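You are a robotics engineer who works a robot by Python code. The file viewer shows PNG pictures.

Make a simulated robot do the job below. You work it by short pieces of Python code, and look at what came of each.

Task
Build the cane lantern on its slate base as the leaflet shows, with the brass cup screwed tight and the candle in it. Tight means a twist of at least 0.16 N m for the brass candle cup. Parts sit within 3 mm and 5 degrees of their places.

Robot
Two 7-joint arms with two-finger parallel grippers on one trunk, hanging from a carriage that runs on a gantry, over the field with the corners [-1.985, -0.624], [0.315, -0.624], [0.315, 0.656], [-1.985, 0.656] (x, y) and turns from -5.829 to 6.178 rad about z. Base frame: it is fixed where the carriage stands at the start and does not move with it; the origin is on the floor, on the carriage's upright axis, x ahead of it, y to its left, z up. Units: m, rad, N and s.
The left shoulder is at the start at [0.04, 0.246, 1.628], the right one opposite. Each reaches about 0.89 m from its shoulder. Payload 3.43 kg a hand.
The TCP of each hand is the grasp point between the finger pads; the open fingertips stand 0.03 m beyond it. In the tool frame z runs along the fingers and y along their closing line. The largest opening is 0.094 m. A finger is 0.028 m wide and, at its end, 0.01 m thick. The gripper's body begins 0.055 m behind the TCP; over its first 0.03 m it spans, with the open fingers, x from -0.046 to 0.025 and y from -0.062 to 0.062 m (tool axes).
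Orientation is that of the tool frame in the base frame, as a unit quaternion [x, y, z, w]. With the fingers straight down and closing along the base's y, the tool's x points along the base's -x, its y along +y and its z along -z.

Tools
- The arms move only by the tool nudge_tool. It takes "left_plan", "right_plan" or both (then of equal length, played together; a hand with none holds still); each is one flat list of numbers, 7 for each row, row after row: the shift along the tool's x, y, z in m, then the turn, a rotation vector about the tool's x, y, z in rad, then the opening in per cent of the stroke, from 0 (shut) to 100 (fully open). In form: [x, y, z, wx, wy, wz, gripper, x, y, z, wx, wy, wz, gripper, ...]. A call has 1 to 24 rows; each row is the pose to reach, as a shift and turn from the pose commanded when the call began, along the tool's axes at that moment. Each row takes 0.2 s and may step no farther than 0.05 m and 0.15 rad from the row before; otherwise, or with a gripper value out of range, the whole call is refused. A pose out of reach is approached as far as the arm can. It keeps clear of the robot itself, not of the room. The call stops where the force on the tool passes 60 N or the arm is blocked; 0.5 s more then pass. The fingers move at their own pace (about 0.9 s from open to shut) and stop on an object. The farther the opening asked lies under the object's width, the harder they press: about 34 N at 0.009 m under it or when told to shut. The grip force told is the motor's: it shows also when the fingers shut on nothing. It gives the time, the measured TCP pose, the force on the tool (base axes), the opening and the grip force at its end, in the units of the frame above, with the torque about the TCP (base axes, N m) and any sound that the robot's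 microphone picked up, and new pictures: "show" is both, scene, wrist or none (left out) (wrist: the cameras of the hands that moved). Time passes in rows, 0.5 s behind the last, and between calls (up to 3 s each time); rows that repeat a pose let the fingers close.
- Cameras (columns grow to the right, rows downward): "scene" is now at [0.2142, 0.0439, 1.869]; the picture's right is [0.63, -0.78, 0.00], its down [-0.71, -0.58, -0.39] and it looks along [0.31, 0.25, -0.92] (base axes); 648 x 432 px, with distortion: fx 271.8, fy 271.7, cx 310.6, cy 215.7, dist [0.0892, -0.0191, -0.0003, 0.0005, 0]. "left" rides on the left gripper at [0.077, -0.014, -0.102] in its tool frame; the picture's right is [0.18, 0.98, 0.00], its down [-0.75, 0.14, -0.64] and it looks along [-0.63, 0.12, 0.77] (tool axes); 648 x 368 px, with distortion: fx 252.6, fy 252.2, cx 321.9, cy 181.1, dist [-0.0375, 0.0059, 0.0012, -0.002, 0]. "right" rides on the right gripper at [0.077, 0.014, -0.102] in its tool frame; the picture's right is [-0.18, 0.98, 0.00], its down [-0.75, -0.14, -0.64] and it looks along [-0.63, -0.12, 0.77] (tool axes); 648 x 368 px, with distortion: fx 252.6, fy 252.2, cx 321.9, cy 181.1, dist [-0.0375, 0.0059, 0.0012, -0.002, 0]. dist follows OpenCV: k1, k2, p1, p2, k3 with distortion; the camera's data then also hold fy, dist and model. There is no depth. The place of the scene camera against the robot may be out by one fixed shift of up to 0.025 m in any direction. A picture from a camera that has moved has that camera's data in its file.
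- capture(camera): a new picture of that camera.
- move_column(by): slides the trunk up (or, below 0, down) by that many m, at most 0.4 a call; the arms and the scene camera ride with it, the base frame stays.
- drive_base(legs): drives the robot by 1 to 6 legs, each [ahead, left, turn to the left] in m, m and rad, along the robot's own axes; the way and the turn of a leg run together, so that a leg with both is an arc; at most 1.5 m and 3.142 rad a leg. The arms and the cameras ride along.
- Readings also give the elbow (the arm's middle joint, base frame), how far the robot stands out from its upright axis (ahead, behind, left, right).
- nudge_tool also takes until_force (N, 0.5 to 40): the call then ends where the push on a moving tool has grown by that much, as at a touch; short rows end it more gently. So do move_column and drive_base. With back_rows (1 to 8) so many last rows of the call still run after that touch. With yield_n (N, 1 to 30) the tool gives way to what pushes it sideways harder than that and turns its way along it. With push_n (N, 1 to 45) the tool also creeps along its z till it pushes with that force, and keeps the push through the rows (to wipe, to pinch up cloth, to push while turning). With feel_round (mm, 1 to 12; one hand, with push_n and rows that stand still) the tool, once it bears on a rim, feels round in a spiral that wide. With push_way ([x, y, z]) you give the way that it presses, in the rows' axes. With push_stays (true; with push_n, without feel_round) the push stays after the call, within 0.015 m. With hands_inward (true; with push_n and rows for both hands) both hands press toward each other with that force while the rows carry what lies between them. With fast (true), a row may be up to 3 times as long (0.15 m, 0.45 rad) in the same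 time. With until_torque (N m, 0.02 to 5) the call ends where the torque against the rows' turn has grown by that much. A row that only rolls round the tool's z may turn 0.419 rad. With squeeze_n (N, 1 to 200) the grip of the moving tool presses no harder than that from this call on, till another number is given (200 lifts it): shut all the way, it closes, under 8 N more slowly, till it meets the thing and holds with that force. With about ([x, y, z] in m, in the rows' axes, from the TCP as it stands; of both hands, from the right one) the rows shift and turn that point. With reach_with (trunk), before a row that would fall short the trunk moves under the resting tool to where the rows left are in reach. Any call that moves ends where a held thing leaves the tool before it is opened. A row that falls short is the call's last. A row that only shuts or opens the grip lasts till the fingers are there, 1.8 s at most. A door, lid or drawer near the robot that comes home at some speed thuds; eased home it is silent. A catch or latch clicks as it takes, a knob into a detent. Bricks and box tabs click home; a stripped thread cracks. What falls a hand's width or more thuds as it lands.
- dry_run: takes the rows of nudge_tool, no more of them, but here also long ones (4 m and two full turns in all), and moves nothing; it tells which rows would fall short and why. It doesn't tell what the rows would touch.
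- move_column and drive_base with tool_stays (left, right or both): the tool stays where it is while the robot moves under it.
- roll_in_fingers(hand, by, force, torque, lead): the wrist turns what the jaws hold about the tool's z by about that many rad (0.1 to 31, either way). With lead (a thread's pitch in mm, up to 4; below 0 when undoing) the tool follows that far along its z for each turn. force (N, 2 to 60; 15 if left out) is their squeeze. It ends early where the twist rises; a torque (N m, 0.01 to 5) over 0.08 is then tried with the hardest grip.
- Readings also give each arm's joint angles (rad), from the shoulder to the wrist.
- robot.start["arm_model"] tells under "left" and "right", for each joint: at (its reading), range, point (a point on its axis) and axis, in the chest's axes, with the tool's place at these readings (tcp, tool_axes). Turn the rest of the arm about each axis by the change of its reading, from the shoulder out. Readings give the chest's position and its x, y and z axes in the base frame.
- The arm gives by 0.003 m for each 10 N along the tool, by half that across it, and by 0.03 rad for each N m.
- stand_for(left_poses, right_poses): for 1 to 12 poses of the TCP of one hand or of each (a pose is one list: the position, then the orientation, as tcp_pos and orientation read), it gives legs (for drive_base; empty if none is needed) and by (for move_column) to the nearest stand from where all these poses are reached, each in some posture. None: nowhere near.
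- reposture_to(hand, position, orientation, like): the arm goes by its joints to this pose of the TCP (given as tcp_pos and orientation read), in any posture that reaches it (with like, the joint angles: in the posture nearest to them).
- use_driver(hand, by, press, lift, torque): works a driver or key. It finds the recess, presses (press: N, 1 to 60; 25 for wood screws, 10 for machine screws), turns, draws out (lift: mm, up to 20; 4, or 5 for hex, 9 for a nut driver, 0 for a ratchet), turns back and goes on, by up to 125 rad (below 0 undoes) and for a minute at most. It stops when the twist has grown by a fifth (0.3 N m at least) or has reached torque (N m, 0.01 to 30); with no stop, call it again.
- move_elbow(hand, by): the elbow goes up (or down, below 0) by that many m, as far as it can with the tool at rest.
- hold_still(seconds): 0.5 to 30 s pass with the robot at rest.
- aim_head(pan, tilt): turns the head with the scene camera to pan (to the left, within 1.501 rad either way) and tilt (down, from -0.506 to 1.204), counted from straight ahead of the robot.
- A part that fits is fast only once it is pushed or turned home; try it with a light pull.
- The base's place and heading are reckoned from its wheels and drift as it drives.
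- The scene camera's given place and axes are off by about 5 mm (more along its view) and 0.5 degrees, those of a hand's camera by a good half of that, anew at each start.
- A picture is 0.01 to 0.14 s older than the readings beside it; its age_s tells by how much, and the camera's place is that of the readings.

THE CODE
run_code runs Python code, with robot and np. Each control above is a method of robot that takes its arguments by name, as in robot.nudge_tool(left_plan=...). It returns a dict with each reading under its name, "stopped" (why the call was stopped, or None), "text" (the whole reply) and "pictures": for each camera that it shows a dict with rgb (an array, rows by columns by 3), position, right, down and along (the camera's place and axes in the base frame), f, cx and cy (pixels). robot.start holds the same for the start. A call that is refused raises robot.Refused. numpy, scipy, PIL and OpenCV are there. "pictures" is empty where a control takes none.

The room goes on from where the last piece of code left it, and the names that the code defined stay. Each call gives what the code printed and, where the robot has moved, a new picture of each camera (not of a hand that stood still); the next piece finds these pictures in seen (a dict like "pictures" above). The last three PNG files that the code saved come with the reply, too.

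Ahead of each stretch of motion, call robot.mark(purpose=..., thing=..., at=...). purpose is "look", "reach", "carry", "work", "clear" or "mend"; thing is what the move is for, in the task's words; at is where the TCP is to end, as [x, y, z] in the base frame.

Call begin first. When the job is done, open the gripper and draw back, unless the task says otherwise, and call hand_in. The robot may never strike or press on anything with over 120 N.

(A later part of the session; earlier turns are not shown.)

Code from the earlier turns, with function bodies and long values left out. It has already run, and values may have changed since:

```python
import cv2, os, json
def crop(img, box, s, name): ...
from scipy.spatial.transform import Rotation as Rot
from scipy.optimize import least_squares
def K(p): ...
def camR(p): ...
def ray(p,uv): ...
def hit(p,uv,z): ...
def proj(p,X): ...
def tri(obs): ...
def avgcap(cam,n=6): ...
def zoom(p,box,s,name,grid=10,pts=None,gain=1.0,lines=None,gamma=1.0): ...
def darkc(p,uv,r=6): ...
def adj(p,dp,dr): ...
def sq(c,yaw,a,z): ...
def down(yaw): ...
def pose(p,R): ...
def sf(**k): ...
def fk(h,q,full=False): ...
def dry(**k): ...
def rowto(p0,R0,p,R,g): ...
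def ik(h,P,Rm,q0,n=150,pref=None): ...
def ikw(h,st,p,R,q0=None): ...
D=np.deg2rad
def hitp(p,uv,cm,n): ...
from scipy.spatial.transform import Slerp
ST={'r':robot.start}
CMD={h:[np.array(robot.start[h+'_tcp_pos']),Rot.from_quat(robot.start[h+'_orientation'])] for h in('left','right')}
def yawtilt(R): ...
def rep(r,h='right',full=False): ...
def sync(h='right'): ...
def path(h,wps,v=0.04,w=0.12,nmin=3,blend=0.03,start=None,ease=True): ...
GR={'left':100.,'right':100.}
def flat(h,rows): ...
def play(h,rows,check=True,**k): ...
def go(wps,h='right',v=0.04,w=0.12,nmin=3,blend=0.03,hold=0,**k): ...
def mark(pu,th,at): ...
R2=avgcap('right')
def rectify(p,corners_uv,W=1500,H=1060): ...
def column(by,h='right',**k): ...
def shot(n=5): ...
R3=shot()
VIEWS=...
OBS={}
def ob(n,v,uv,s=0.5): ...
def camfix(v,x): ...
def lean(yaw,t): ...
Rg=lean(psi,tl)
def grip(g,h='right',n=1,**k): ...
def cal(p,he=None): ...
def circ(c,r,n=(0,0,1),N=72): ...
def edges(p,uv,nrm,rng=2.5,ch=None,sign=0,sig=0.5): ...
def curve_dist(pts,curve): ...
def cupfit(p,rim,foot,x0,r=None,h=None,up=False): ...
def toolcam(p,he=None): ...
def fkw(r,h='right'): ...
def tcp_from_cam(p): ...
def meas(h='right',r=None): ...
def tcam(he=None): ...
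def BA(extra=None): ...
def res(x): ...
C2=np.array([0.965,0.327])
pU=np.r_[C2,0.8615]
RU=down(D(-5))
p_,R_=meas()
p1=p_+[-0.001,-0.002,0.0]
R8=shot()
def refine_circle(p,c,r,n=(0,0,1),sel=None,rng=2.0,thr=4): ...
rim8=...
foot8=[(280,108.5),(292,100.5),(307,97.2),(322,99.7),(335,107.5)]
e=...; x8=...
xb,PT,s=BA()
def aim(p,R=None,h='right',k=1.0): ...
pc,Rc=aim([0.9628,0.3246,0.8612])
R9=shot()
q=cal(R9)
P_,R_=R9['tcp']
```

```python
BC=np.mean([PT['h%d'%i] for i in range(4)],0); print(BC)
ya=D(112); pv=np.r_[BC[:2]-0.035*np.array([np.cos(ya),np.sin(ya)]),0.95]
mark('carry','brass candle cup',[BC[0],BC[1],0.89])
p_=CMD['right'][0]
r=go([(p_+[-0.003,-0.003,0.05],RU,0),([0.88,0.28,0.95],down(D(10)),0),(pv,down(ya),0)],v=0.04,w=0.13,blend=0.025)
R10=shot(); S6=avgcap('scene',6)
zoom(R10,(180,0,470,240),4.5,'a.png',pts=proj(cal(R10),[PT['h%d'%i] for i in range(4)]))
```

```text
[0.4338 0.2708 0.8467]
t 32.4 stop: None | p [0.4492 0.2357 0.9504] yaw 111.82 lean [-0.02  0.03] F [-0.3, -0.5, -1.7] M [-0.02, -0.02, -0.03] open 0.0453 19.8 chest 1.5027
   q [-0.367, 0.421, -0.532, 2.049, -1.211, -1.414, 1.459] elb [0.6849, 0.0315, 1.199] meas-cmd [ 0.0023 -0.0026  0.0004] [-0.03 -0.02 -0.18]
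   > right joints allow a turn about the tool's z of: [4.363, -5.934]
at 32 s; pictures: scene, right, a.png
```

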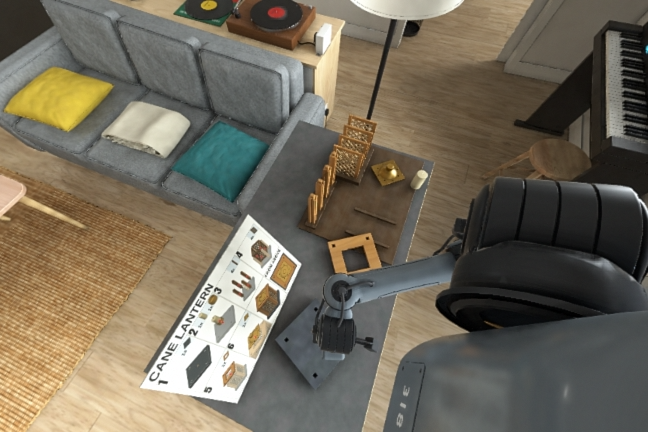

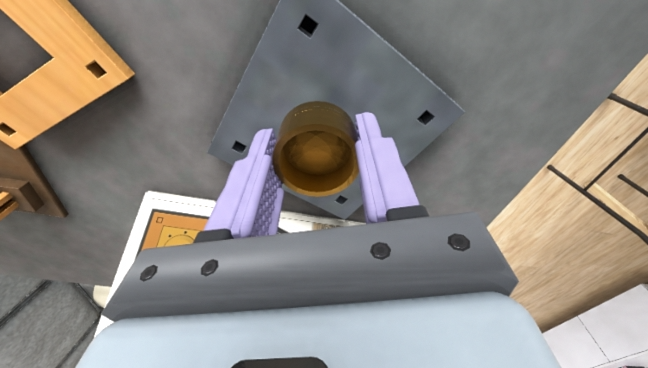

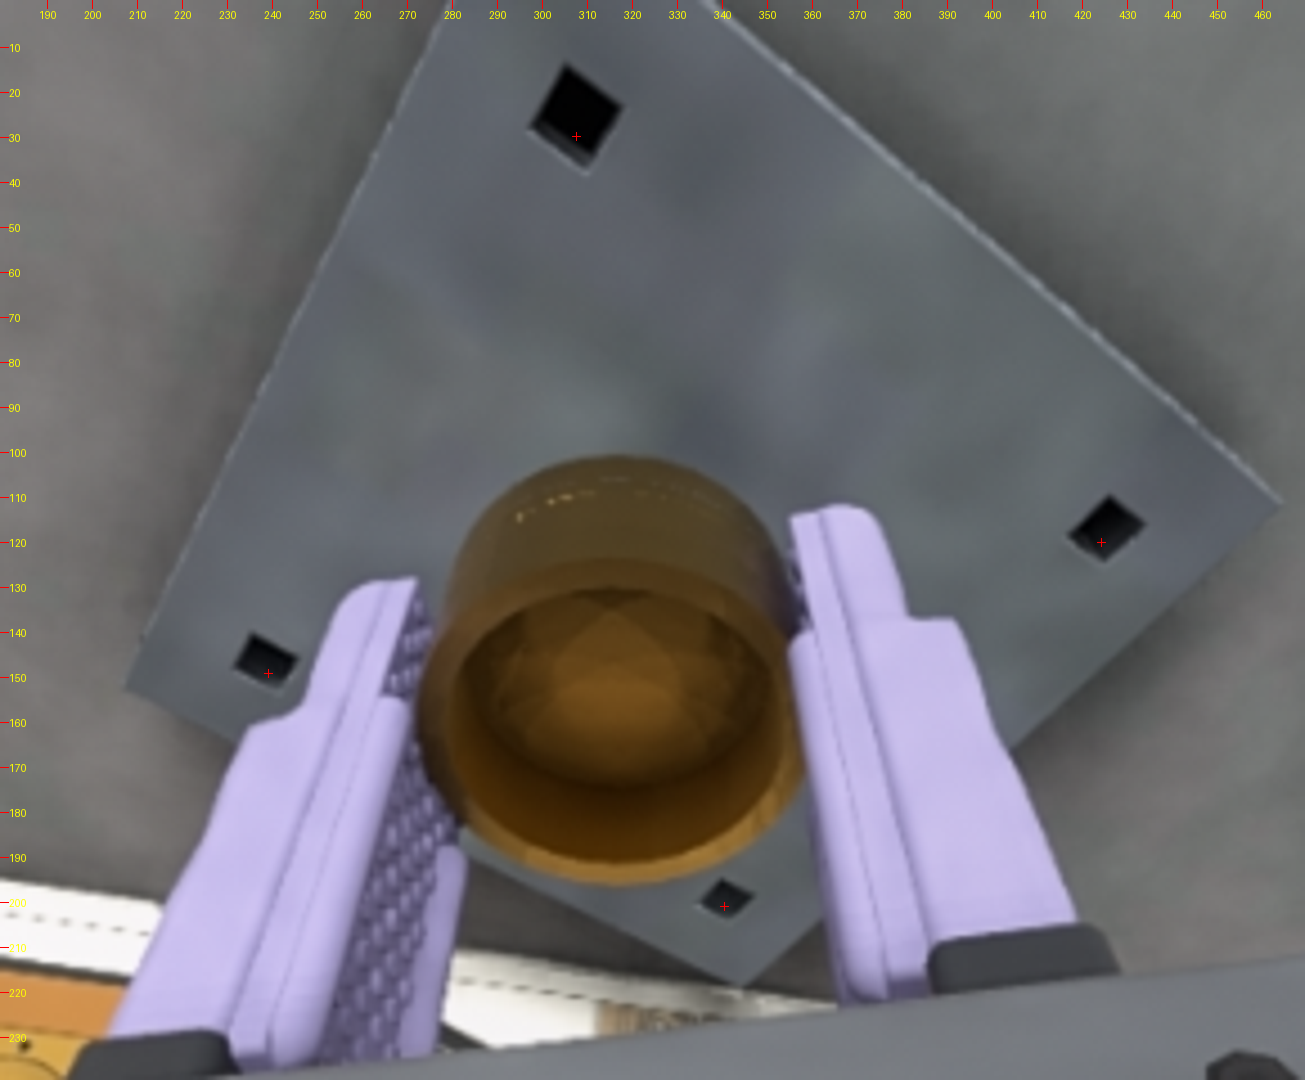

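```python
def hand_mask(p,extra=None):
    """True where the picture shows fingers or the gripper body"""
    a=p['rgb'].astype(int); m=(a[...,2]-a[...,1]>14)&(a[...,0]-a[...,1]>-1)
    m=cv2.morphologyEx(m.astype(np.uint8),cv2.MORPH_OPEN,np.ones((3,3),np.uint8))
    cv2.fillPoly(m,[np.array([(140,247),(160,231),(390,205),(480,197),(520,280),(570,368),(70,368),(102,315)],np.int32)],1)
    if extra is not None:
        for poly in extra: cv2.fillPoly(m,[np.array(poly,np.int32)],1)
    return cv2.dilate(m,np.ones((5,5),np.uint8))>0
def seg_samples(segs,q,step=1.5,trim=1.5):
    out=[]
    for i,(A,B) in enumerate(segs):
        uv=proj(q,[A,B]); L=np.linalg.norm(uv[1]-uv[0]); n=int(max(1,min(40,(L-2*trim)/step)))
        if L<=2*trim+0.5: continue
        out+=[(i,t) for t in (np.linspace(trim/L,1-trim/L,n) if n>1 else [0.5])]
    return np.array([a for a,b in out]),np.array([b for a,b in out])
def seg_proj(segs,q,I,T):
    S=np.array(segs); X=S[I,0]*(1-T[:,None])+S[I,1]*T[:,None]; d=S[I,1]-S[I,0]; d/=np.linalg.norm(d,axis=1)[:,None]
    uv=proj(q,X); tg=proj(q,X+1e-4*d)-uv; tg/=np.linalg.norm(tg,axis=1)[:,None]
    return uv,np.c_[tg[:,1],-tg[:,0]]
def collect(p,q,segs,rng,mask,thr,ch=None):
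    I,T=seg_samples(segs,q); uv,nr=seg_proj(segs,q,I,T)
    ok=(uv[:,0]>3)&(uv[:,0]<p['rgb'].shape[1]-4)&(uv[:,1]>3)&(uv[:,1]<p['rgb'].shape[0]-4)
    I,T,uv,nr=I[ok],T[ok],uv[ok],nr[ok]
    t,g=edges(p,uv,nr,rng,ch=ch); pts=uv+t[:,None]*nr; ok=g>thr
    if mask is not None: ok&=~mask[np.clip(np.round(pts[:,1]).astype(int),0,mask.shape[0]-1),np.clip(np.round(pts[:,0]).astype(int),0,mask.shape[1]-1)]
    return I[ok],T[ok],pts[ok]
def segres(segs,q,I,T,pts):
    uv,nr=seg_proj(segs,q,I,T); return ((pts-uv)*nr).sum(1)
def fitsegs(views,model,x0,sig,rngs=(3,2,1.5),thr=4,ch=None,show=None):
    """views: [(pic,cam,mask)], model(x,k)->segments; sig: prior sigmas"""
    x0=np.array(x0,float); sig=np.array(sig,float); x=x0.copy()
    for rng in rngs:
        Cs=[collect(p,q,model(x,k),rng,m,thr,ch) for k,(p,q,m) in enumerate(views)]
        f=lambda z:np.concatenate([segres(model(x0+z*sig,k),views[k][1],*Cs[k])/0.4 for k in range(len(views))]+[z])
        s=least_squares(f,(x-x0)/sig,loss='soft_l1',f_scale=1.0); x=x0+s.x*sig
    rr=s.fun[:-len(x)]*0.4
    return x,dict(n=len(rr),med=float(np.median(np.abs(rr))),C=Cs,rr=rr,sd=np.sqrt(np.diag(np.linalg.inv(s.jac.T@s.jac)))*sig)
def square_segs(c,yaw,a,z):
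    P=sq(c,yaw,a,z); return [(P[i],P[(i+1)%4]) for i in range(4)]
def base_model(x,k=0):
    cx,cy,z,yaw,pitch,hole,side=x[:7]; S=[]
    for H in sq((cx,cy),yaw,pitch,z): S+=square_segs(H[:2],yaw,hole,z)
    return S+square_segs((cx,cy),yaw,side,z)
def seglines(q,segs): return [proj(q,np.linspace(A,B,8)) for A,B in segs]
cupm=[[(270,100),(360,100),(362,190),(315,197),(272,190)]]
OBS['h3']['R10']=None; OBS['h3'].pop('R10')
h10={'h3':(307.6,25.8),'h0':(425.4,116.7),'h1':(340.8,199.2),'h2':(238.4,146.1)}
def pnp4(p,hh,pitch=0.1226):
    q=cal(p); f=lambda x:np.concatenate([proj(q,sq(x[:2],x[3],pitch,x[2])[int(n[1])])[0]-uv for n,uv in hh.items()])
    s=least_squares(f,[.434,.271,.846,-.404]); return s.x,np.round(s.fun,2)
for nm,p,hh,ex in(('R2',R2,{n:OBS[n]['R2'][0] for n in('h0','h1','h2','h3')},None),('R3',R3,{n:OBS[n]['R3'][0] for n in('h0','h2','h3')},None),('R10',R10,h10,cupm)):
    x,e=pnp4(p,hh); print(nm,'pnp',x,e)
    x,inf=fitsegs([(p,cal(p),hand_mask(p,ex))],base_model,np.r_[x,.1226,.011,.168],[.005,.005,.005,.02,1e-6,.001,.003],rngs=(2,1.5,1.2))
    print('   edge',x,inf['n'],inf['med'])
zoom(R10,(180,0,470,240),4.5,'a.png',lines=seglines(cal(R10),base_model(x)))
```

```text
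R2 pnp [ 0.434   0.2711  0.8455 -0.4024] [ 0.02 -0.12 -0.16  0.1   0.1   0.03  0.03  0.01]
   edge [ 0.4342  0.2713  0.8469 -0.4005  0.1226  0.0105  0.1698] 182 0.20091818230904002
R3 pnp [ 0.4337  0.2715  0.8458 -0.3987] [-0.03  0.03  0.04  0.04 -0.   -0.05]
   edge [ 0.4339  0.2715  0.8466 -0.3983  0.1226  0.0106  0.1695] 166 0.20361623584911004
R10 pnp [ 0.4342  0.2686  0.8454 -0.4011] [ 0.02 -0.45 -0.31  0.28 -0.   -0.1   0.31  0.38]
   edge [ 0.434   0.2686  0.8457 -0.4004  0.1226  0.0105  0.1712] 171 0.20342350330471415
at 32 s; pictures: a.png
```

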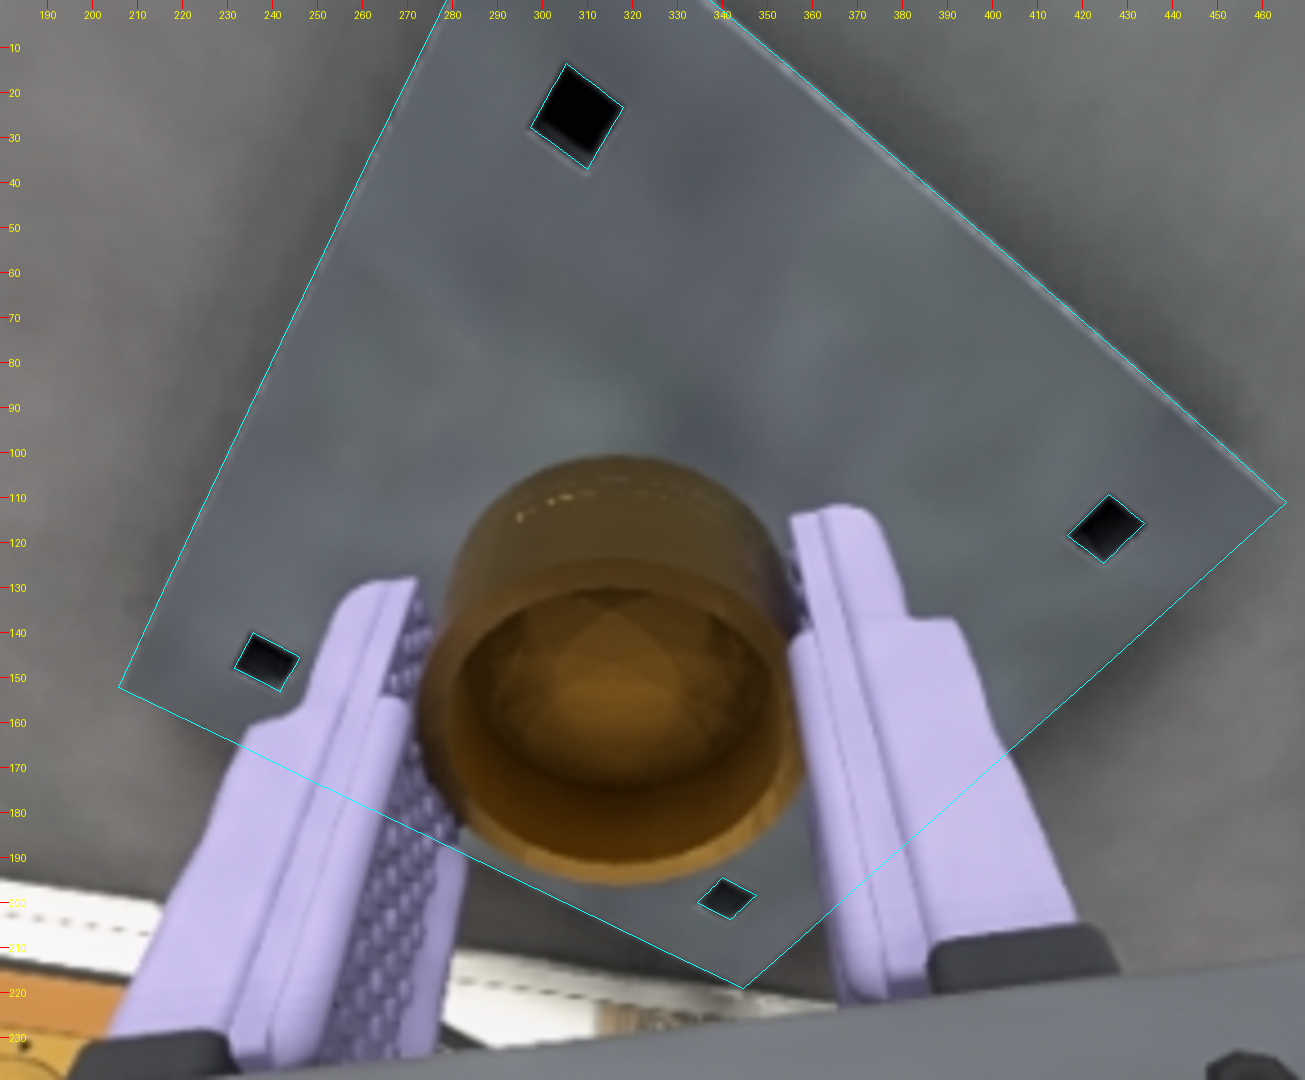

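```python
BASE=x.copy(); 
q=cal(R3); print('stud top',[ (z,hit(q,(343.6,144.3),z)) for z in (.85,.852,.854,.856)])
print('read',ST['r']['right_tcp_pos'],'fk',fkw(ST['r'])[0],'cam',meas()[0])
def resync(h='right'):
    CMD[h]=list(meas(h))
resync()
mark('carry','brass candle cup',[BASE[0],BASE[1],0.889])
r=go([([BASE[0],BASE[1],0.896],down(D(202)),0)],w=0.135)
R11=shot()
x,inf=fitsegs([(R11,cal(R11),hand_mask(R11,cupm))],base_model,BASE,[.005,.005,.005,.02,1e-6,.0003,.001],rngs=(5,3,1.5,1.2))
print(x,inf['n'],inf['med'])
zoom(R11,(120,0,520,240),3.3,'a.png',lines=seglines(cal(R11),base_model(x)))
```

```text
stud top [(0.85, array([0.4338, 0.2727, 0.85  ])), (0.852, array([0.4337, 0.2714, 0.852 ])), (0.854, array([0.4337, 0.2702, 0.854 ])), (0.856, array([0.4336, 0.2689, 0.856 ]))]
read [0.4481, 0.2381, 0.9507] fk [0.4474 0.2381 0.9498] cam [0.4492 0.2357 0.9504]
t 35.5 stop: None | p [0.4335 0.2702 0.8958] yaw -157.91 lean [-0.1  -0.24] F [-1.2, -0.5, -1.2] M [0.05, 0.01, 0.03] open 0.0453 19.6 chest 1.5027
   q [0.241, 0.595, -1.258, 1.815, -1.023, -1.096, 0.284] elb [0.7276, 0.1969, 1.2153] meas-cmd [-0.0005  0.0015 -0.0002] [ 0.24 -0.1   0.09]
   > right joints allow a turn about the tool's z of: [5.585, -4.189]
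[ 0.435   0.2699  0.8463 -0.4004  0.1226  0.0107  0.1702] 133 0.14482506617718066
at 36 s; pictures: scene, right, a.png
```

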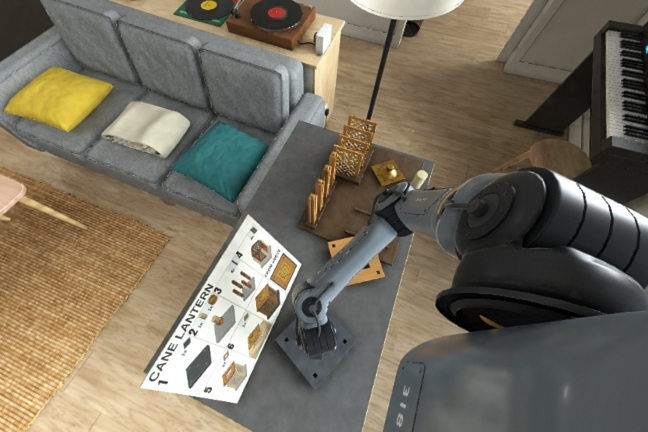

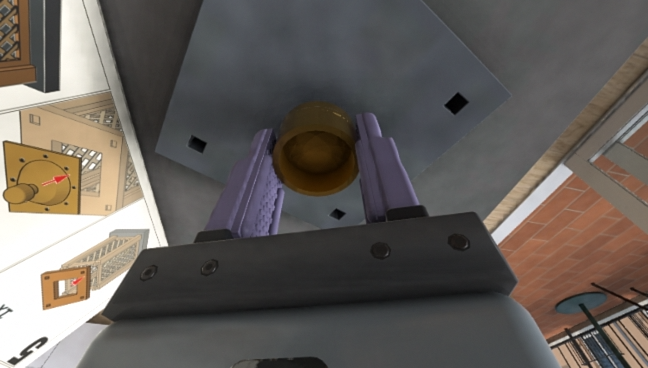

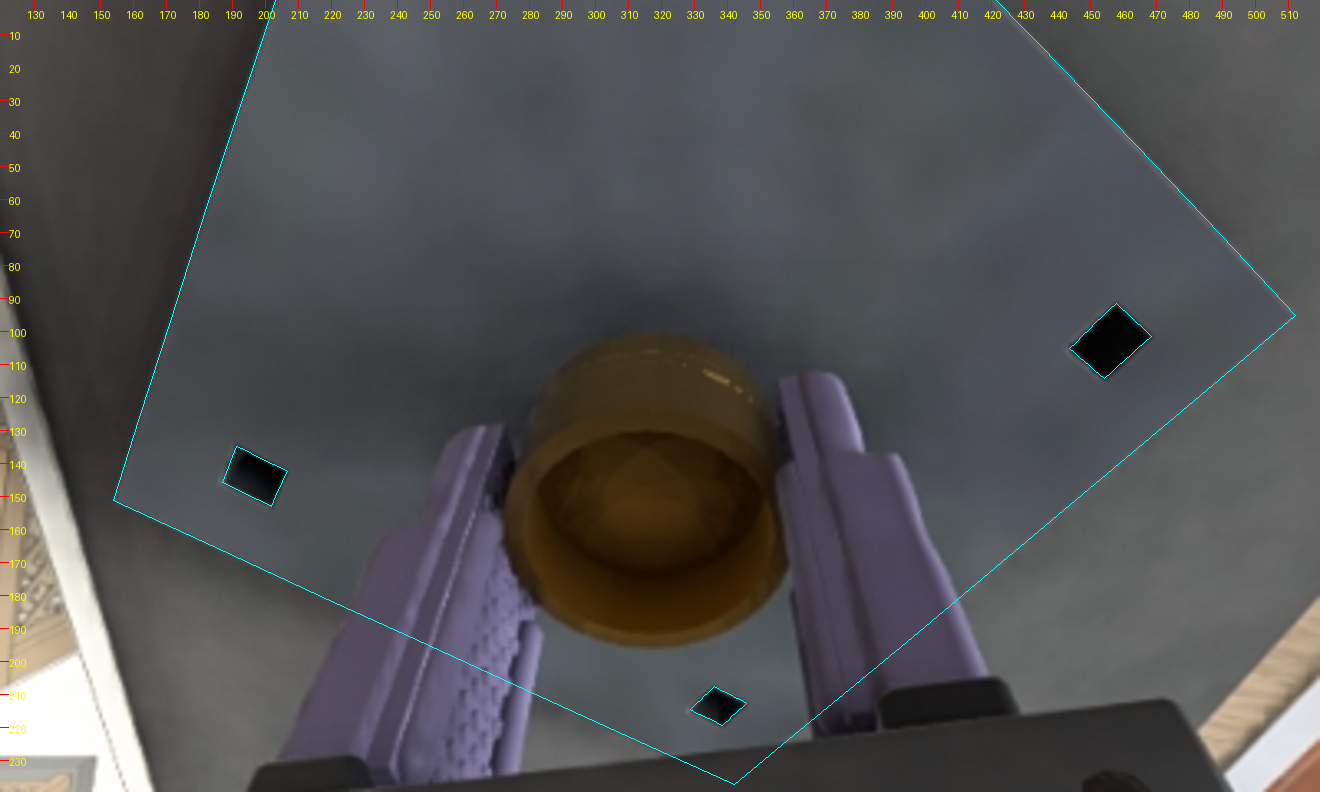

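```python
def basefit(p,extra=None,show=None,rngs=(5,3,1.5,1.2),x0=None):
    x,inf=fitsegs([(p,cal(p),hand_mask(p,extra))],base_model,BASE if x0 is None else x0,[.005,.005,.005,.02,1e-6,.0002,.0006],rngs=rngs)
    P,R=p['tcp']; print('base',x[:4],'n',inf['n'],'med %.2f'%inf['med'],'| base-TCP',x[:3]-P)
    if show: zoom(p,(100,0,540,240),3,show,lines=seglines(cal(p),base_model(x)))
    return x
BASE=np.array([0.4343,0.2707,0.8463,-0.4002,0.1226,0.0106,0.170])
d=np.r_[x[:2]-R11['tcp'][0][:2],0]; pc,Rc=CMD['right']
mark('carry','brass candle cup',[BASE[0],BASE[1],0.887])
rows=[(pc+d+[0,0,-0.002],Rc,0)]+[(pc+d+[0,0,-z],Rc,0) for z in np.arange(0.004,0.0165,0.0015)]
r=play('right',rows,until_force=3)
R12=shot(); x=basefit(R12,cupm,'a.png')
```

```text
t 37.7 stop: stopped in row 8 (right hand): the force on the tool changed by as much as was asked; the commanded pose now lies on the row's line, as far along as the tool got | p [0.4355 0.2699 0.8845] yaw -157.93 lean [-0.19 -0.4 ] F [0.2, -0.5, -3.2] M [0.03, -0.04, 0.0] open 0.0453 19.3 chest 1.5027
   q [0.251, 0.599, -1.29, 1.784, -0.948, -1.08, 0.232] elb [0.7289, 0.197, 1.2162] meas-cmd [-0.      0.0014  0.0045] [ 0.4  -0.19  0.07]
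   > right joints allow a turn about the tool's z of: [5.411, -4.189]
   > stopped in row 8 (right hand): the force on the tool changed by as much as was asked; the commanded pose now lies on the row's line, as far along as the tool got
base [ 0.4362  0.2697  0.8462 -0.399 ] n 137 med 0.18 | base-TCP [ 0.0007 -0.0002 -0.0383]
at 38 s; pictures: scene, right, a.png
```

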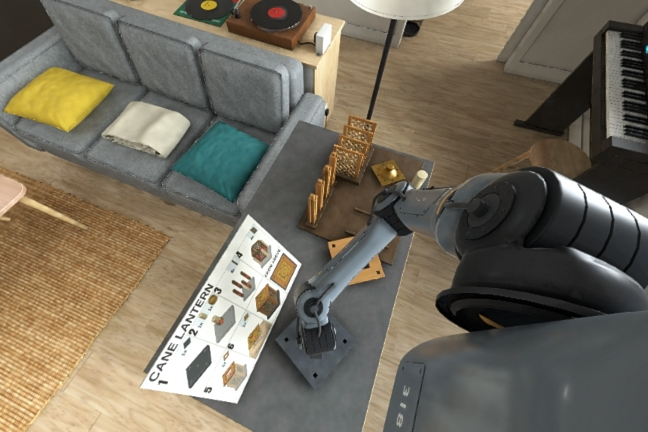

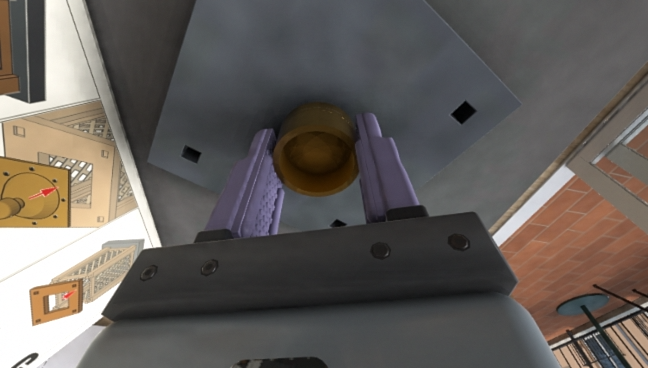

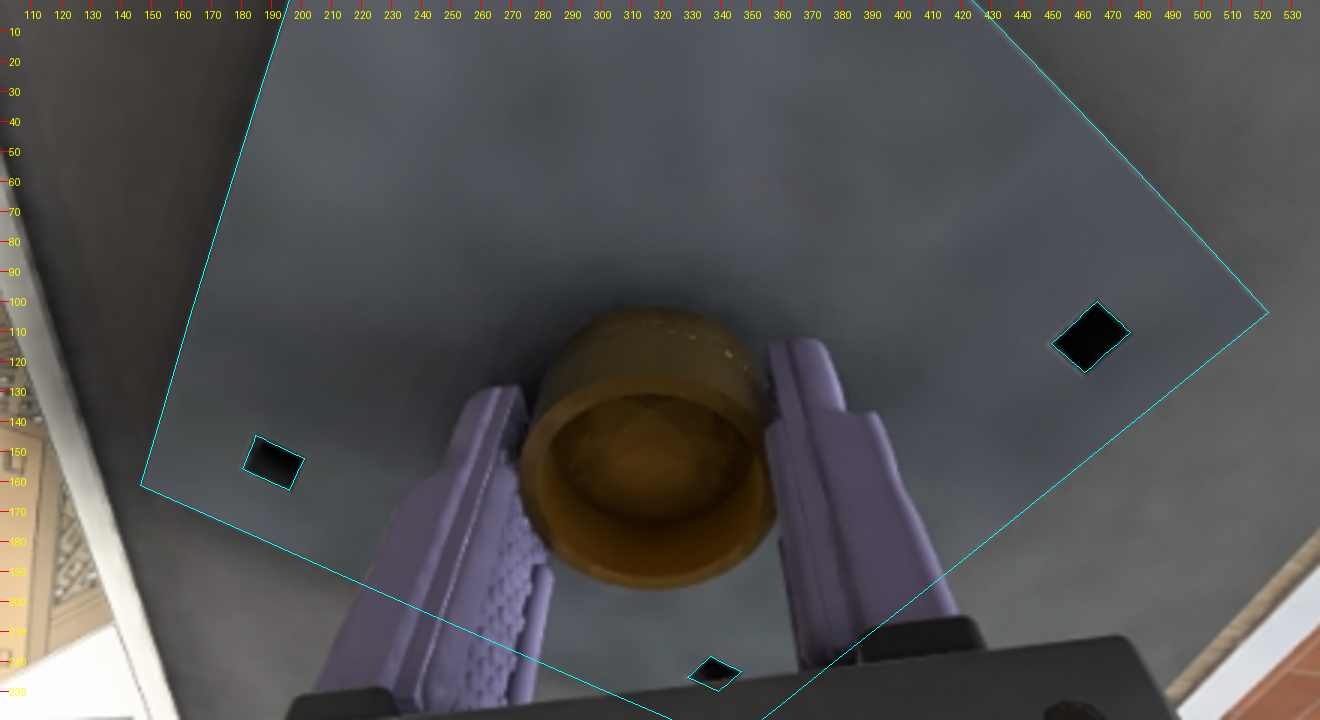

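```python
def cupz(p,z0=0.875,show=None):
    q=cal(p); xb_=basefit(p,cupm+[[(262,92),(370,92),(370,200),(262,200)]]); c=np.r_[xb_[:2],xb_[2]+z0-0.8463]; mk=hand_mask(p)
    for rng in (3,2,1.5):
        Ps=[]
        for rr in (0.0232,0.0196):
            P=refine_circle(p,c,rr,rng=rng,thr=3); P=P[~mk[np.round(P[:,1]).astype(int),np.round(P[:,0]).astype(int)]]; Ps.append(P)
        f=lambda x:np.concatenate([curve_dist(P,proj(q,circ(x,rr))) for P,rr in zip(Ps,(0.0232,0.0196))])
        c=least_squares(f,c,loss='soft_l1',f_scale=.3).x
    print('cup rim - base',c-xb_[:3],'rim in tool',p['tcp'][1].inv().apply(c-p['tcp'][0]))
    if show: zoom(p,(230,70,410,220),6,show,gamma=.7,lines=[proj(q,circ(c,rr)) for rr in(0.0232,0.0196)])
    return c-xb_[:3]
cupz(R12,0.877)
mark('work','brass candle cup',[BASE[0],BASE[1],0.881])
r=robot.roll_in_fingers(hand='right',by=6.28,force=15,torque=0.23,lead=1.25); rep(r); resync(); GR['right']=r['right_opening']/0.094*100
R13=shot(); cupz(R13,0.876,'a.png')
```

```text
base [ 0.4362  0.2697  0.8462 -0.399 ] n 137 med 0.18 | base-TCP [ 0.0007 -0.0002 -0.0383]
cup rim - base [-0.0004  0.0003  0.0315] rim in tool [0.0002 0.0001 0.0068]
t 58.1 stop: None | p [0.433  0.2726 0.8843] yaw 22.39 lean [-0.04  0.04] F [0.0, 0.5, -0.3] M [-0.02, -0.02, -0.02] open 0.0686 0.0 chest 1.5028
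   q [-0.419, 0.325, -0.644, 1.841, 0.051, -1.319, 1.826] elb [0.6474, 0.0075, 1.1963] meas-cmd [-0.0025  0.0027 -0.0002] [   0.35    0.57 -179.68]
   > fingers rolled: 6.283
   > strokes: 3
base [ 0.4331  0.2726  0.8472 -0.4   ] n 132 med 0.09 | base-TCP [ 0.0001 -0.0001 -0.0371]
cup rim - base [0.0004 0.0001 0.0302] rim in tool [-0.0004 -0.0001  0.0069]
at 58 s; pictures: scene, right, a.png
```

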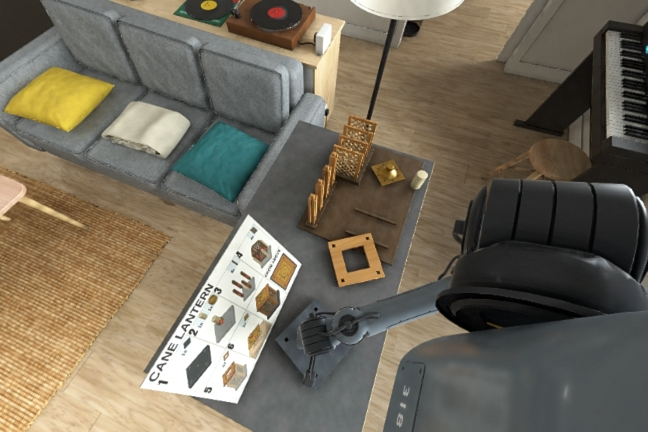

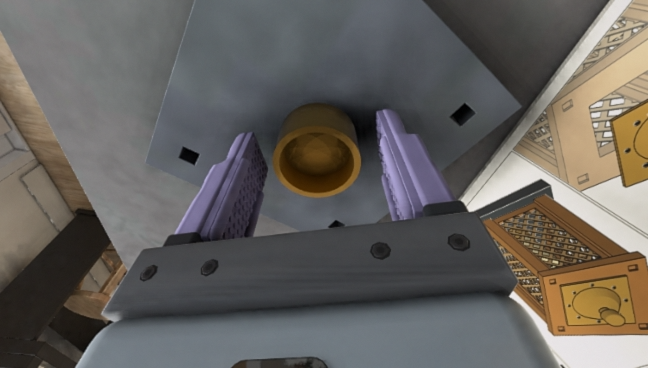

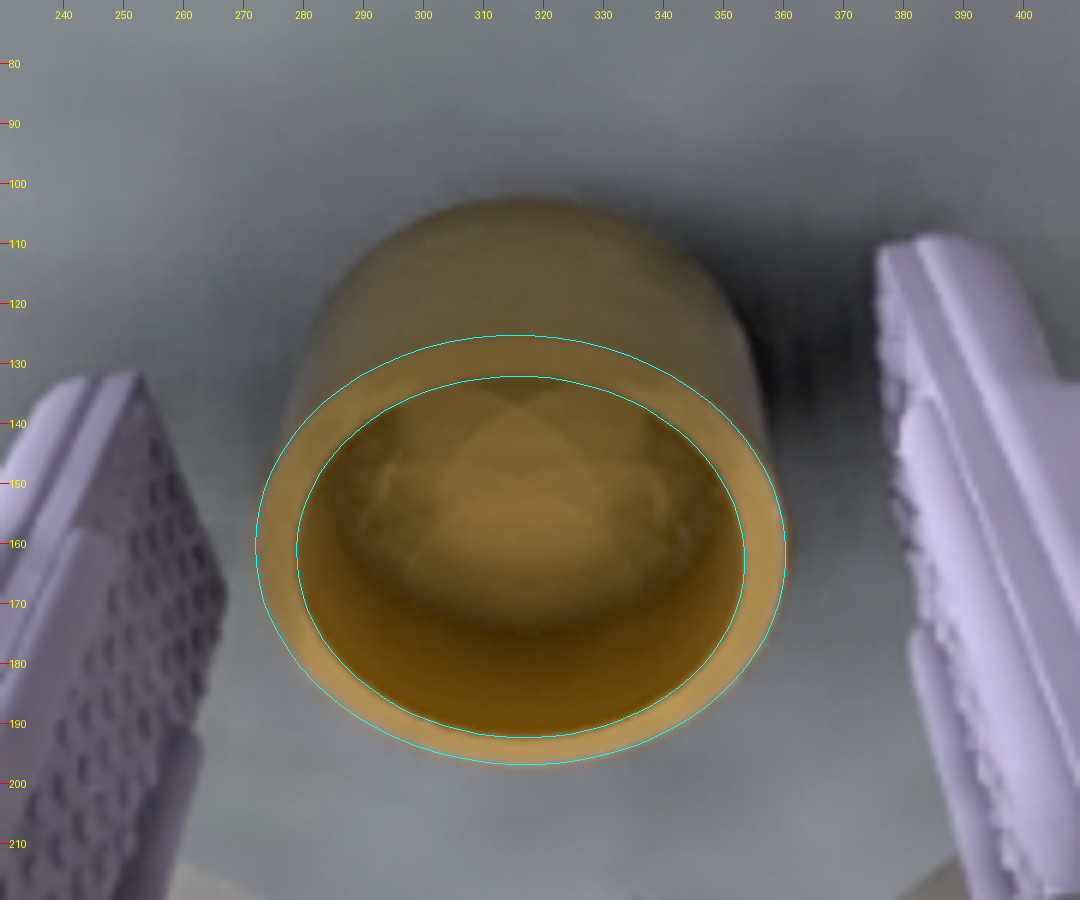

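```python
r=robot.roll_in_fingers(hand='right',by=22,force=15,torque=0.23,lead=1.25); rep(r); resync(); GR['right']=r['right_opening']/0.094*100
R14=shot(); cupz(R14,0.874,'a.png')
```

```text
t 76.9 stop: the arm was blocked (upper arm on the robot's body); the commanded pose is now the measured one | p [0.4362 0.2722 0.8818] yaw -74.41 lean [-0.09  0.15] F [-5.3, -1.4, 1.4] M [0.01, 0.03, -0.04] open 0.0456 12.6 chest 1.5032
   q [-0.564, -0.173, -0.386, 1.778, 0.922, -1.134, 2.231] elb [0.4895, -0.0333, 1.2105] meas-cmd [ 0.0032 -0.0004 -0.0025] [  0.02  -0.2  -96.79]
   > the right upper arm leant on something, up to 51 N
   > hardest press of base, trunk or arm so far: 51 N
   > stops so far: 1
   > stopped: the arm was blocked (upper arm on the robot's body); the commanded pose is now the measured one
   > fingers rolled: 4.032
   > strokes: 3
base [ 0.4363  0.2728  0.8457 -0.4011] n 141 med 0.18 | base-TCP [ 0.0001  0.0006 -0.0361]
cup rim - base [-0.0003 -0.0001  0.0295] rim in tool [0.0005 0.     0.0066]
at 77 s; hardest press of base, trunk or arm so far: 51 N; pictures: scene, right, a.png
```

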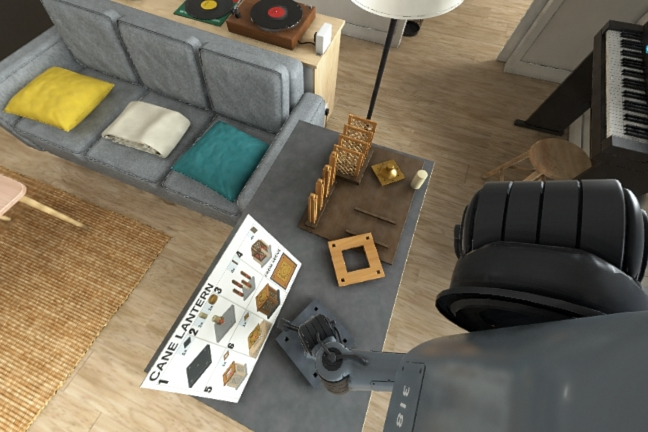

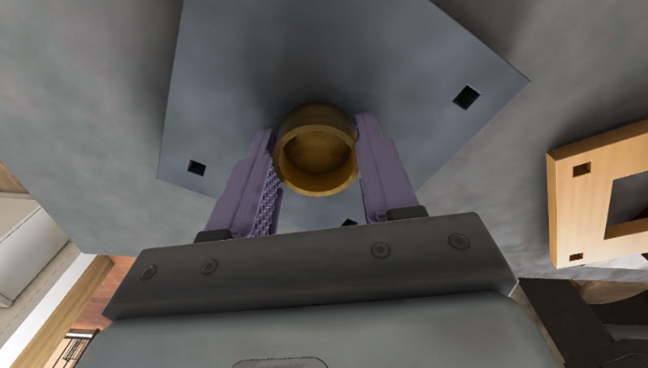

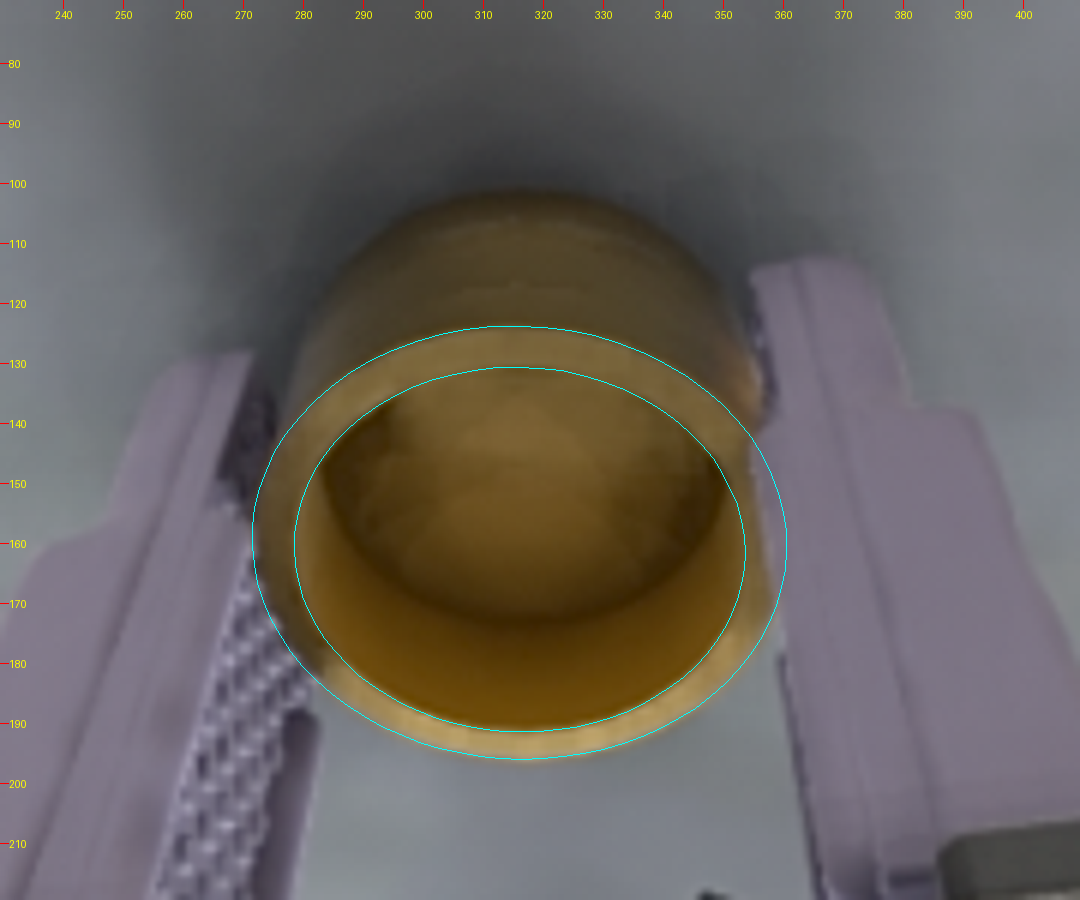

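```python
def roll(ang,g,step=0.35,dz=0.0,pre=None,post=None,shift=(0,0,0),**k):
    n=int(np.ceil(abs(ang)/step)); rows=[]
    if pre is not None: rows.append([0,0,0,0,0,0,pre])
    for i in range(1,n+1): rows.append([shift[0],shift[1],shift[2]+dz*i/n,0,0,ang*i/n,g])
    if post is not None: rows.append(rows[-1][:6]+[post])
    pl=[float(a) for rw in rows for a in rw]
    t=dry(right_plan=pl)
    if t!='every row is in reach': print(t); raise RuntimeError
    r=robot.nudge_tool(right_plan=pl,**k); p0,R0_=CMD['right']
    CMD['right']=[p0+R0_.apply(rows[-1][:3]),R0_*Rot.from_rotvec([0,0,ang])]; GR['right']=rows[-1][6]
    rep(r)
    if r['stopped']: resync()
    return r
mark('mend','brass candle cup',meas()[0])
r=roll(-D(274),62,pre=62,step=0.33)
R15=shot(); cupz(R15,0.8755)
```

```text
t 81.4 stop: None | p [0.4372 0.2706 0.8826] yaw -160.21 lean [-0.02 -0.05] F [-0.3, 0.6, -1.0] M [-0.03, -0.02, -0.01] open 0.0581 0.1 chest 1.5022
   q [0.049, 0.571, -1.045, 1.785, -0.89, -1.155, 0.024] elb [0.7195, 0.1462, 1.2035] meas-cmd [ 0.001  -0.0016  0.0007] [0.2  0.07 0.2 ]
   > right joints allow a turn about the tool's z of: [4.712, -4.189]
   > the right upper arm leant on something, up to 52 N
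   > hardest press of base, trunk or arm so far: 52 N
   > stops so far: 1
base [ 0.4363  0.2703  0.8462 -0.3995] n 137 med 0.18 | base-TCP [-0.001  -0.0002 -0.0364]
cup rim - base [-0.0005  0.0003  0.0292] rim in tool [-0.0014 -0.0006  0.0072]
at 81 s; hardest press of base, trunk or arm so far: 52 N; pictures: scene, right
```

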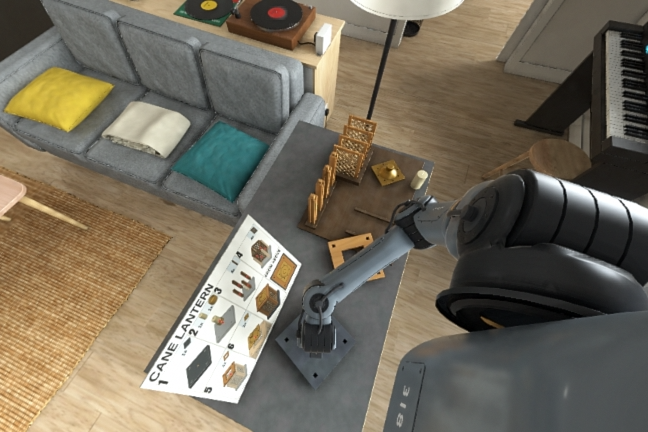

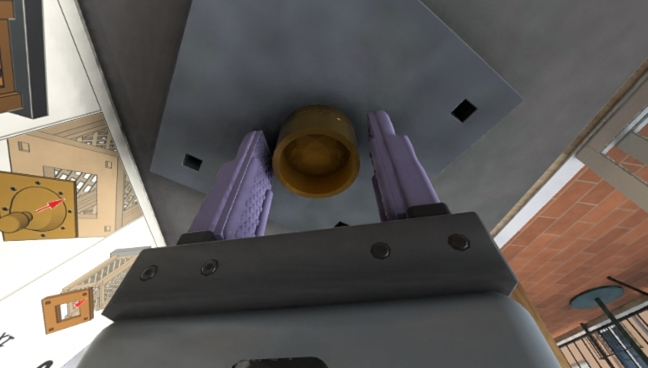

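```python
def tsh(dw): return tuple(CMD['right'][1].inv().apply(dw))
mark('work','brass candle cup',[.4355,.2707,0.881])
pc,Rc=CMD['right']; pc=pc+[-0.001,-0.0002,0]
r=play('right',[(pc,Rc,62),(pc,Rc,0)],check=False,squeeze_n=10)
r=roll(D(160),0,step=0.3,dz=0.00055,until_torque=0.12)
R16=shot(3); cupz(R16,0.875)
```

```text
t 82.9 stop: None | p [0.4368 0.2705 0.8833] yaw -160.40 lean [-0.09 -0.01] F [-0.1, 0.4, 0.3] M [-0.05, -0.03, 0.0] open 0.0458 7.4 chest 1.5022
   q [0.049, 0.567, -1.045, 1.784, -0.89, -1.157, 0.026] elb [0.7224, 0.1461, 1.206] meas-cmd [ 0.0016 -0.0015  0.0015] [ 0.16 -0.01  0.01]
   > right joints allow a turn about the tool's z of: [4.712, -4.189]
   > hardest press of base, trunk or arm so far: 52 N
   > stops so far: 1
t 85.3 stop: None | p [0.4344 0.272  0.8818] yaw 39.13 lean [-0.13  0.05] F [-1.3, 0.1, 0.2] M [0.02, 0.0, 0.01] open 0.0458 7.8 chest 1.5024
   q [-0.443, 0.286, -0.635, 1.834, 0.206, -1.312, 1.358] elb [0.6339, -0.0023, 1.1932] meas-cmd [-0.0008  0.0001  0.0005] [ 0.1  -0.04 -0.46]
   > right joints allow a turn about the tool's z of: [1.92, -6.283]
   > hardest press of base, trunk or arm so far: 52 N
   > stops so far: 1
base [ 0.4344  0.2722  0.8462 -0.4038] n 136 med 0.14 | base-TCP [-0.      0.0002 -0.0357]
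cup rim - base [0.0003 0.0001 0.0288] rim in tool [-0.0004  0.0001  0.0069]
at 85 s; hardest press of base, trunk or arm so far: 52 N; pictures: scene, right
```

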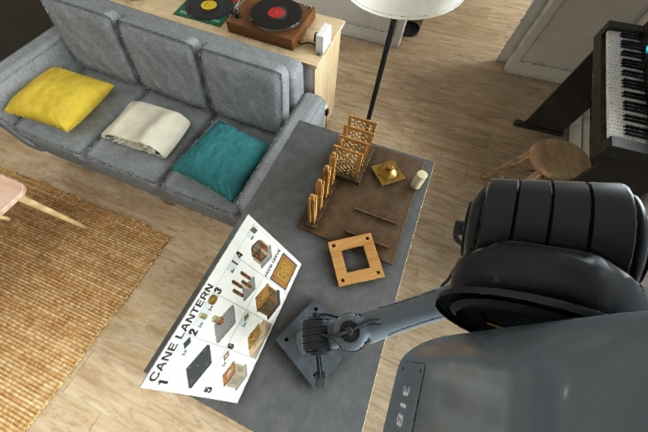

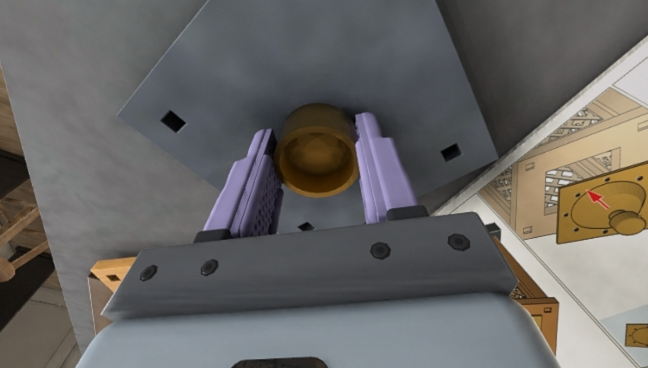

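```python
for i in range(4):
    y_=yawtilt(meas()[1])[0]%360
    r=roll(-D(215-y_),62,pre=62,post=0,step=0.36,squeeze_n=10)
    r=roll(D(160),0,step=0.3,dz=0.00055,until_torque=0.12)
    p=shot(3); cupz(p,0.8745)
    if r['stopped'] or r['right_joint angles'][1]<0.2 or abs(r['right_moment'][2])>0.08: break
```

```text
t 89.4 stop: None | p [0.4355 0.2699 0.8825] yaw -144.57 lean [-0.29 -0.05] F [0.0, 2.0, 0.5] M [0.03, -0.06, 0.0] open 0.0458 9.4 chest 1.5021
   q [0.129, 0.581, -1.141, 1.777, -0.922, -1.126, -0.143] elb [0.7275, 0.1686, 1.2075] meas-cmd [ 0.0003 -0.002   0.0012] [ 0.2  -0.2  -0.03]
   > right joints allow a turn about the tool's z of: [4.887, -3.84]
   > hardest press of base, trunk or arm so far: 52 N
   > stops so far: 1
t 91.8 stop: None | p [0.4328 0.2722 0.8816] yaw 55.09 lean [ 0.09 -0.07] F [-1.8, 2.8, 0.4] M [-0.04, -0.09, 0.01] open 0.0458 10.0 chest 1.5022
   q [-0.422, 0.323, -0.639, 1.838, 0.045, -1.311, 1.253] elb [0.6487, 0.0078, 1.1951] meas-cmd [-0.0024  0.0002  0.0009] [ 0.22  0.18 -0.37]
   > right joints allow a turn about the tool's z of: [2.094, -6.283]
   > hardest press of base, trunk or arm so far: 52 N
   > stops so far: 1
base [ 0.4322  0.2722  0.8467 -0.4023] n 138 med 0.19 | base-TCP [-0.0006  0.     -0.0349]
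cup rim - base [0.0005 0.0001 0.0281] rim in tool [-0.      0.0002  0.0068]
t 95.5 stop: None | p [0.4359 0.2712 0.8805] yaw -144.79 lean [-0.15  0.36] F [-0.6, 0.5, 0.7] M [0.03, 0.03, 0.03] open 0.0461 8.0 chest 1.5033
   q [0.138, 0.578, -1.148, 1.77, -0.934, -1.117, -0.126] elb [0.7238, 0.1697, 1.2083] meas-cmd [ 0.0007 -0.0008 -0.0002] [-0.21 -0.06 -0.16]
   > right joints allow a turn about the tool's z of: [4.887, -3.84]
   > hardest press of base, trunk or arm so far: 52 N
   > stops so far: 1
t 97.9 stop: None | p [0.4344 0.2716 0.8812] yaw 55.10 lean [0.12 0.07] F [-1.9, 2.1, 1.9] M [-0.04, -0.04, 0.0] open 0.0461 8.3 chest 1.5019
   q [-0.422, 0.321, -0.635, 1.836, 0.044, -1.312, 1.251] elb [0.6471, 0.0056, 1.1926] meas-cmd [-0.0008 -0.0003  0.0011] [ 0.09  0.2  -0.27]
   > right joints allow a turn about the tool's z of: [2.094, -6.283]
   > hardest press of base, trunk or arm so far: 52 N
   > stops so far: 1
base [ 0.4336  0.2713  0.8466 -0.4003] n 132 med 0.21 | base-TCP [-0.0008 -0.0004 -0.0346]
cup rim - base [0.0005 0.0002 0.0275] rim in tool [0.0003 0.0001 0.0071]
t 101.9 stop: None | p [0.4358 0.2714 0.8807] yaw -145.08 lean [-0.29  0.19] F [0.4, 0.3, 0.0] M [0.03, 0.03, 0.04] open 0.0457 6.5 chest 1.5038
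   q [0.145, 0.579, -1.161, 1.766, -0.922, -1.115, -0.124] elb [0.7264, 0.1706, 1.2089] meas-cmd [ 0.0006 -0.0005  0.0005] [-0.03 -0.2  -0.36]
   > right joints allow a turn about the tool's z of: [4.887, -3.84]
   > hardest press of base, trunk or arm so far: 52 N
   > stops so far: 1
t 104.3 stop: stopped in row 10 (right hand): the torque grew by the amount asked; the commanded pose is now the measured one | p [0.4341 0.2705 0.8806] yaw 80.64 lean [0.15 0.2 ] F [0.1, 1.6, 0.8] M [0.04, -0.04, 0.0] open 0.0458 7.7 chest 1.5038
   q [-0.384, 0.361, -0.649, 1.827, -0.145, -1.306, 1.016] elb [0.6621, 0.0222, 1.1943] meas-cmd [-0.0011 -0.0015  0.001 ] [-0.04  0.31 25.36]
   > right joints allow a turn about the tool's z of: [2.443, -6.283]
   > hardest press of base, trunk or arm so far: 52 N
   > stops so far: 1
   > stopped in row 10 (right hand): the torque grew by the amount asked; the commanded pose is now the measured one
base [ 0.4338  0.2708  0.8468 -0.3985] n 158 med 0.20 | base-TCP [-0.0003  0.0003 -0.0338]
cup rim - base [0.0002 0.0002 0.0273] rim in tool [-0.0005  0.0002  0.0064]
at 104 s; hardest press of base, trunk or arm so far: 52 N; pictures: scene, right
```

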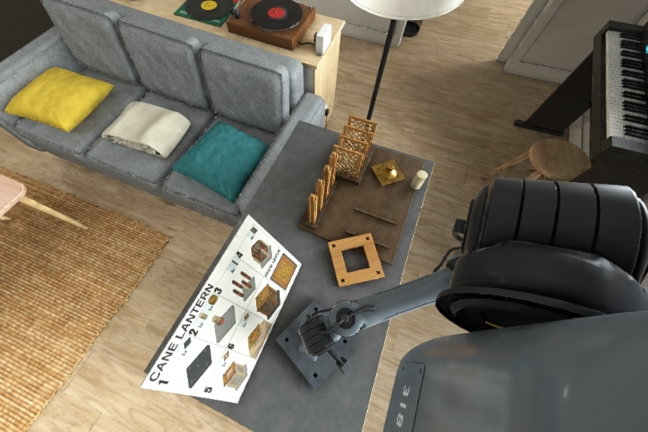

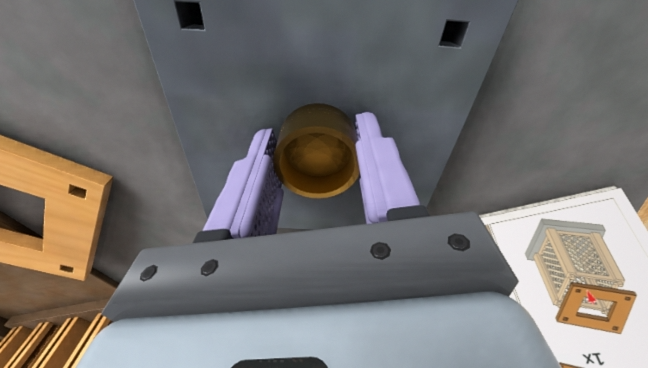

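```python
mark('work','brass candle cup',meas()[0])
pl=[0,0,0,0,0,0,0]*2
for i in range(1,23): pl+=[0,0,0,0,0,0.018*i,0]
r=robot.nudge_tool(right_plan=[float(a) for a in pl],squeeze_n=28,until_torque=0.24); rep(r); resync()
p=shot(3); cupz(p,0.8738)
```

```text
t 107.5 stop: stopped in row 8 (right hand): the torque grew by the amount asked; the commanded pose is now the measured one | p [0.4336 0.2712 0.8796] yaw 75.91 lean [0.26 0.19] F [-0.7, -1.0, -0.7] M [0.0, -0.01, 0.03] open 0.0455 26.0 chest 1.5038
   q [-0.393, 0.353, -0.646, 1.827, -0.105, -1.307, 1.051] elb [0.6599, 0.0166, 1.1925] meas-cmd [-0.0005  0.0007 -0.0009] [-0.    0.09 -4.72]
   > right joints allow a turn about the tool's z of: [2.443, -6.283]
   > hardest press of base, trunk or arm so far: 52 N
   > stops so far: 1
   > stopped in row 8 (right hand): the torque grew by the amount asked; the commanded pose is now the measured one
base [ 0.4332  0.2715  0.8459 -0.401 ] n 171 med 0.15 | base-TCP [-0.0004  0.0003 -0.0337]
cup rim - base [0.0004 0.0002 0.0273] rim in tool [-0.0005  0.0001  0.0064]
at 107 s; hardest press of base, trunk or arm so far: 52 N; pictures: scene, right
```

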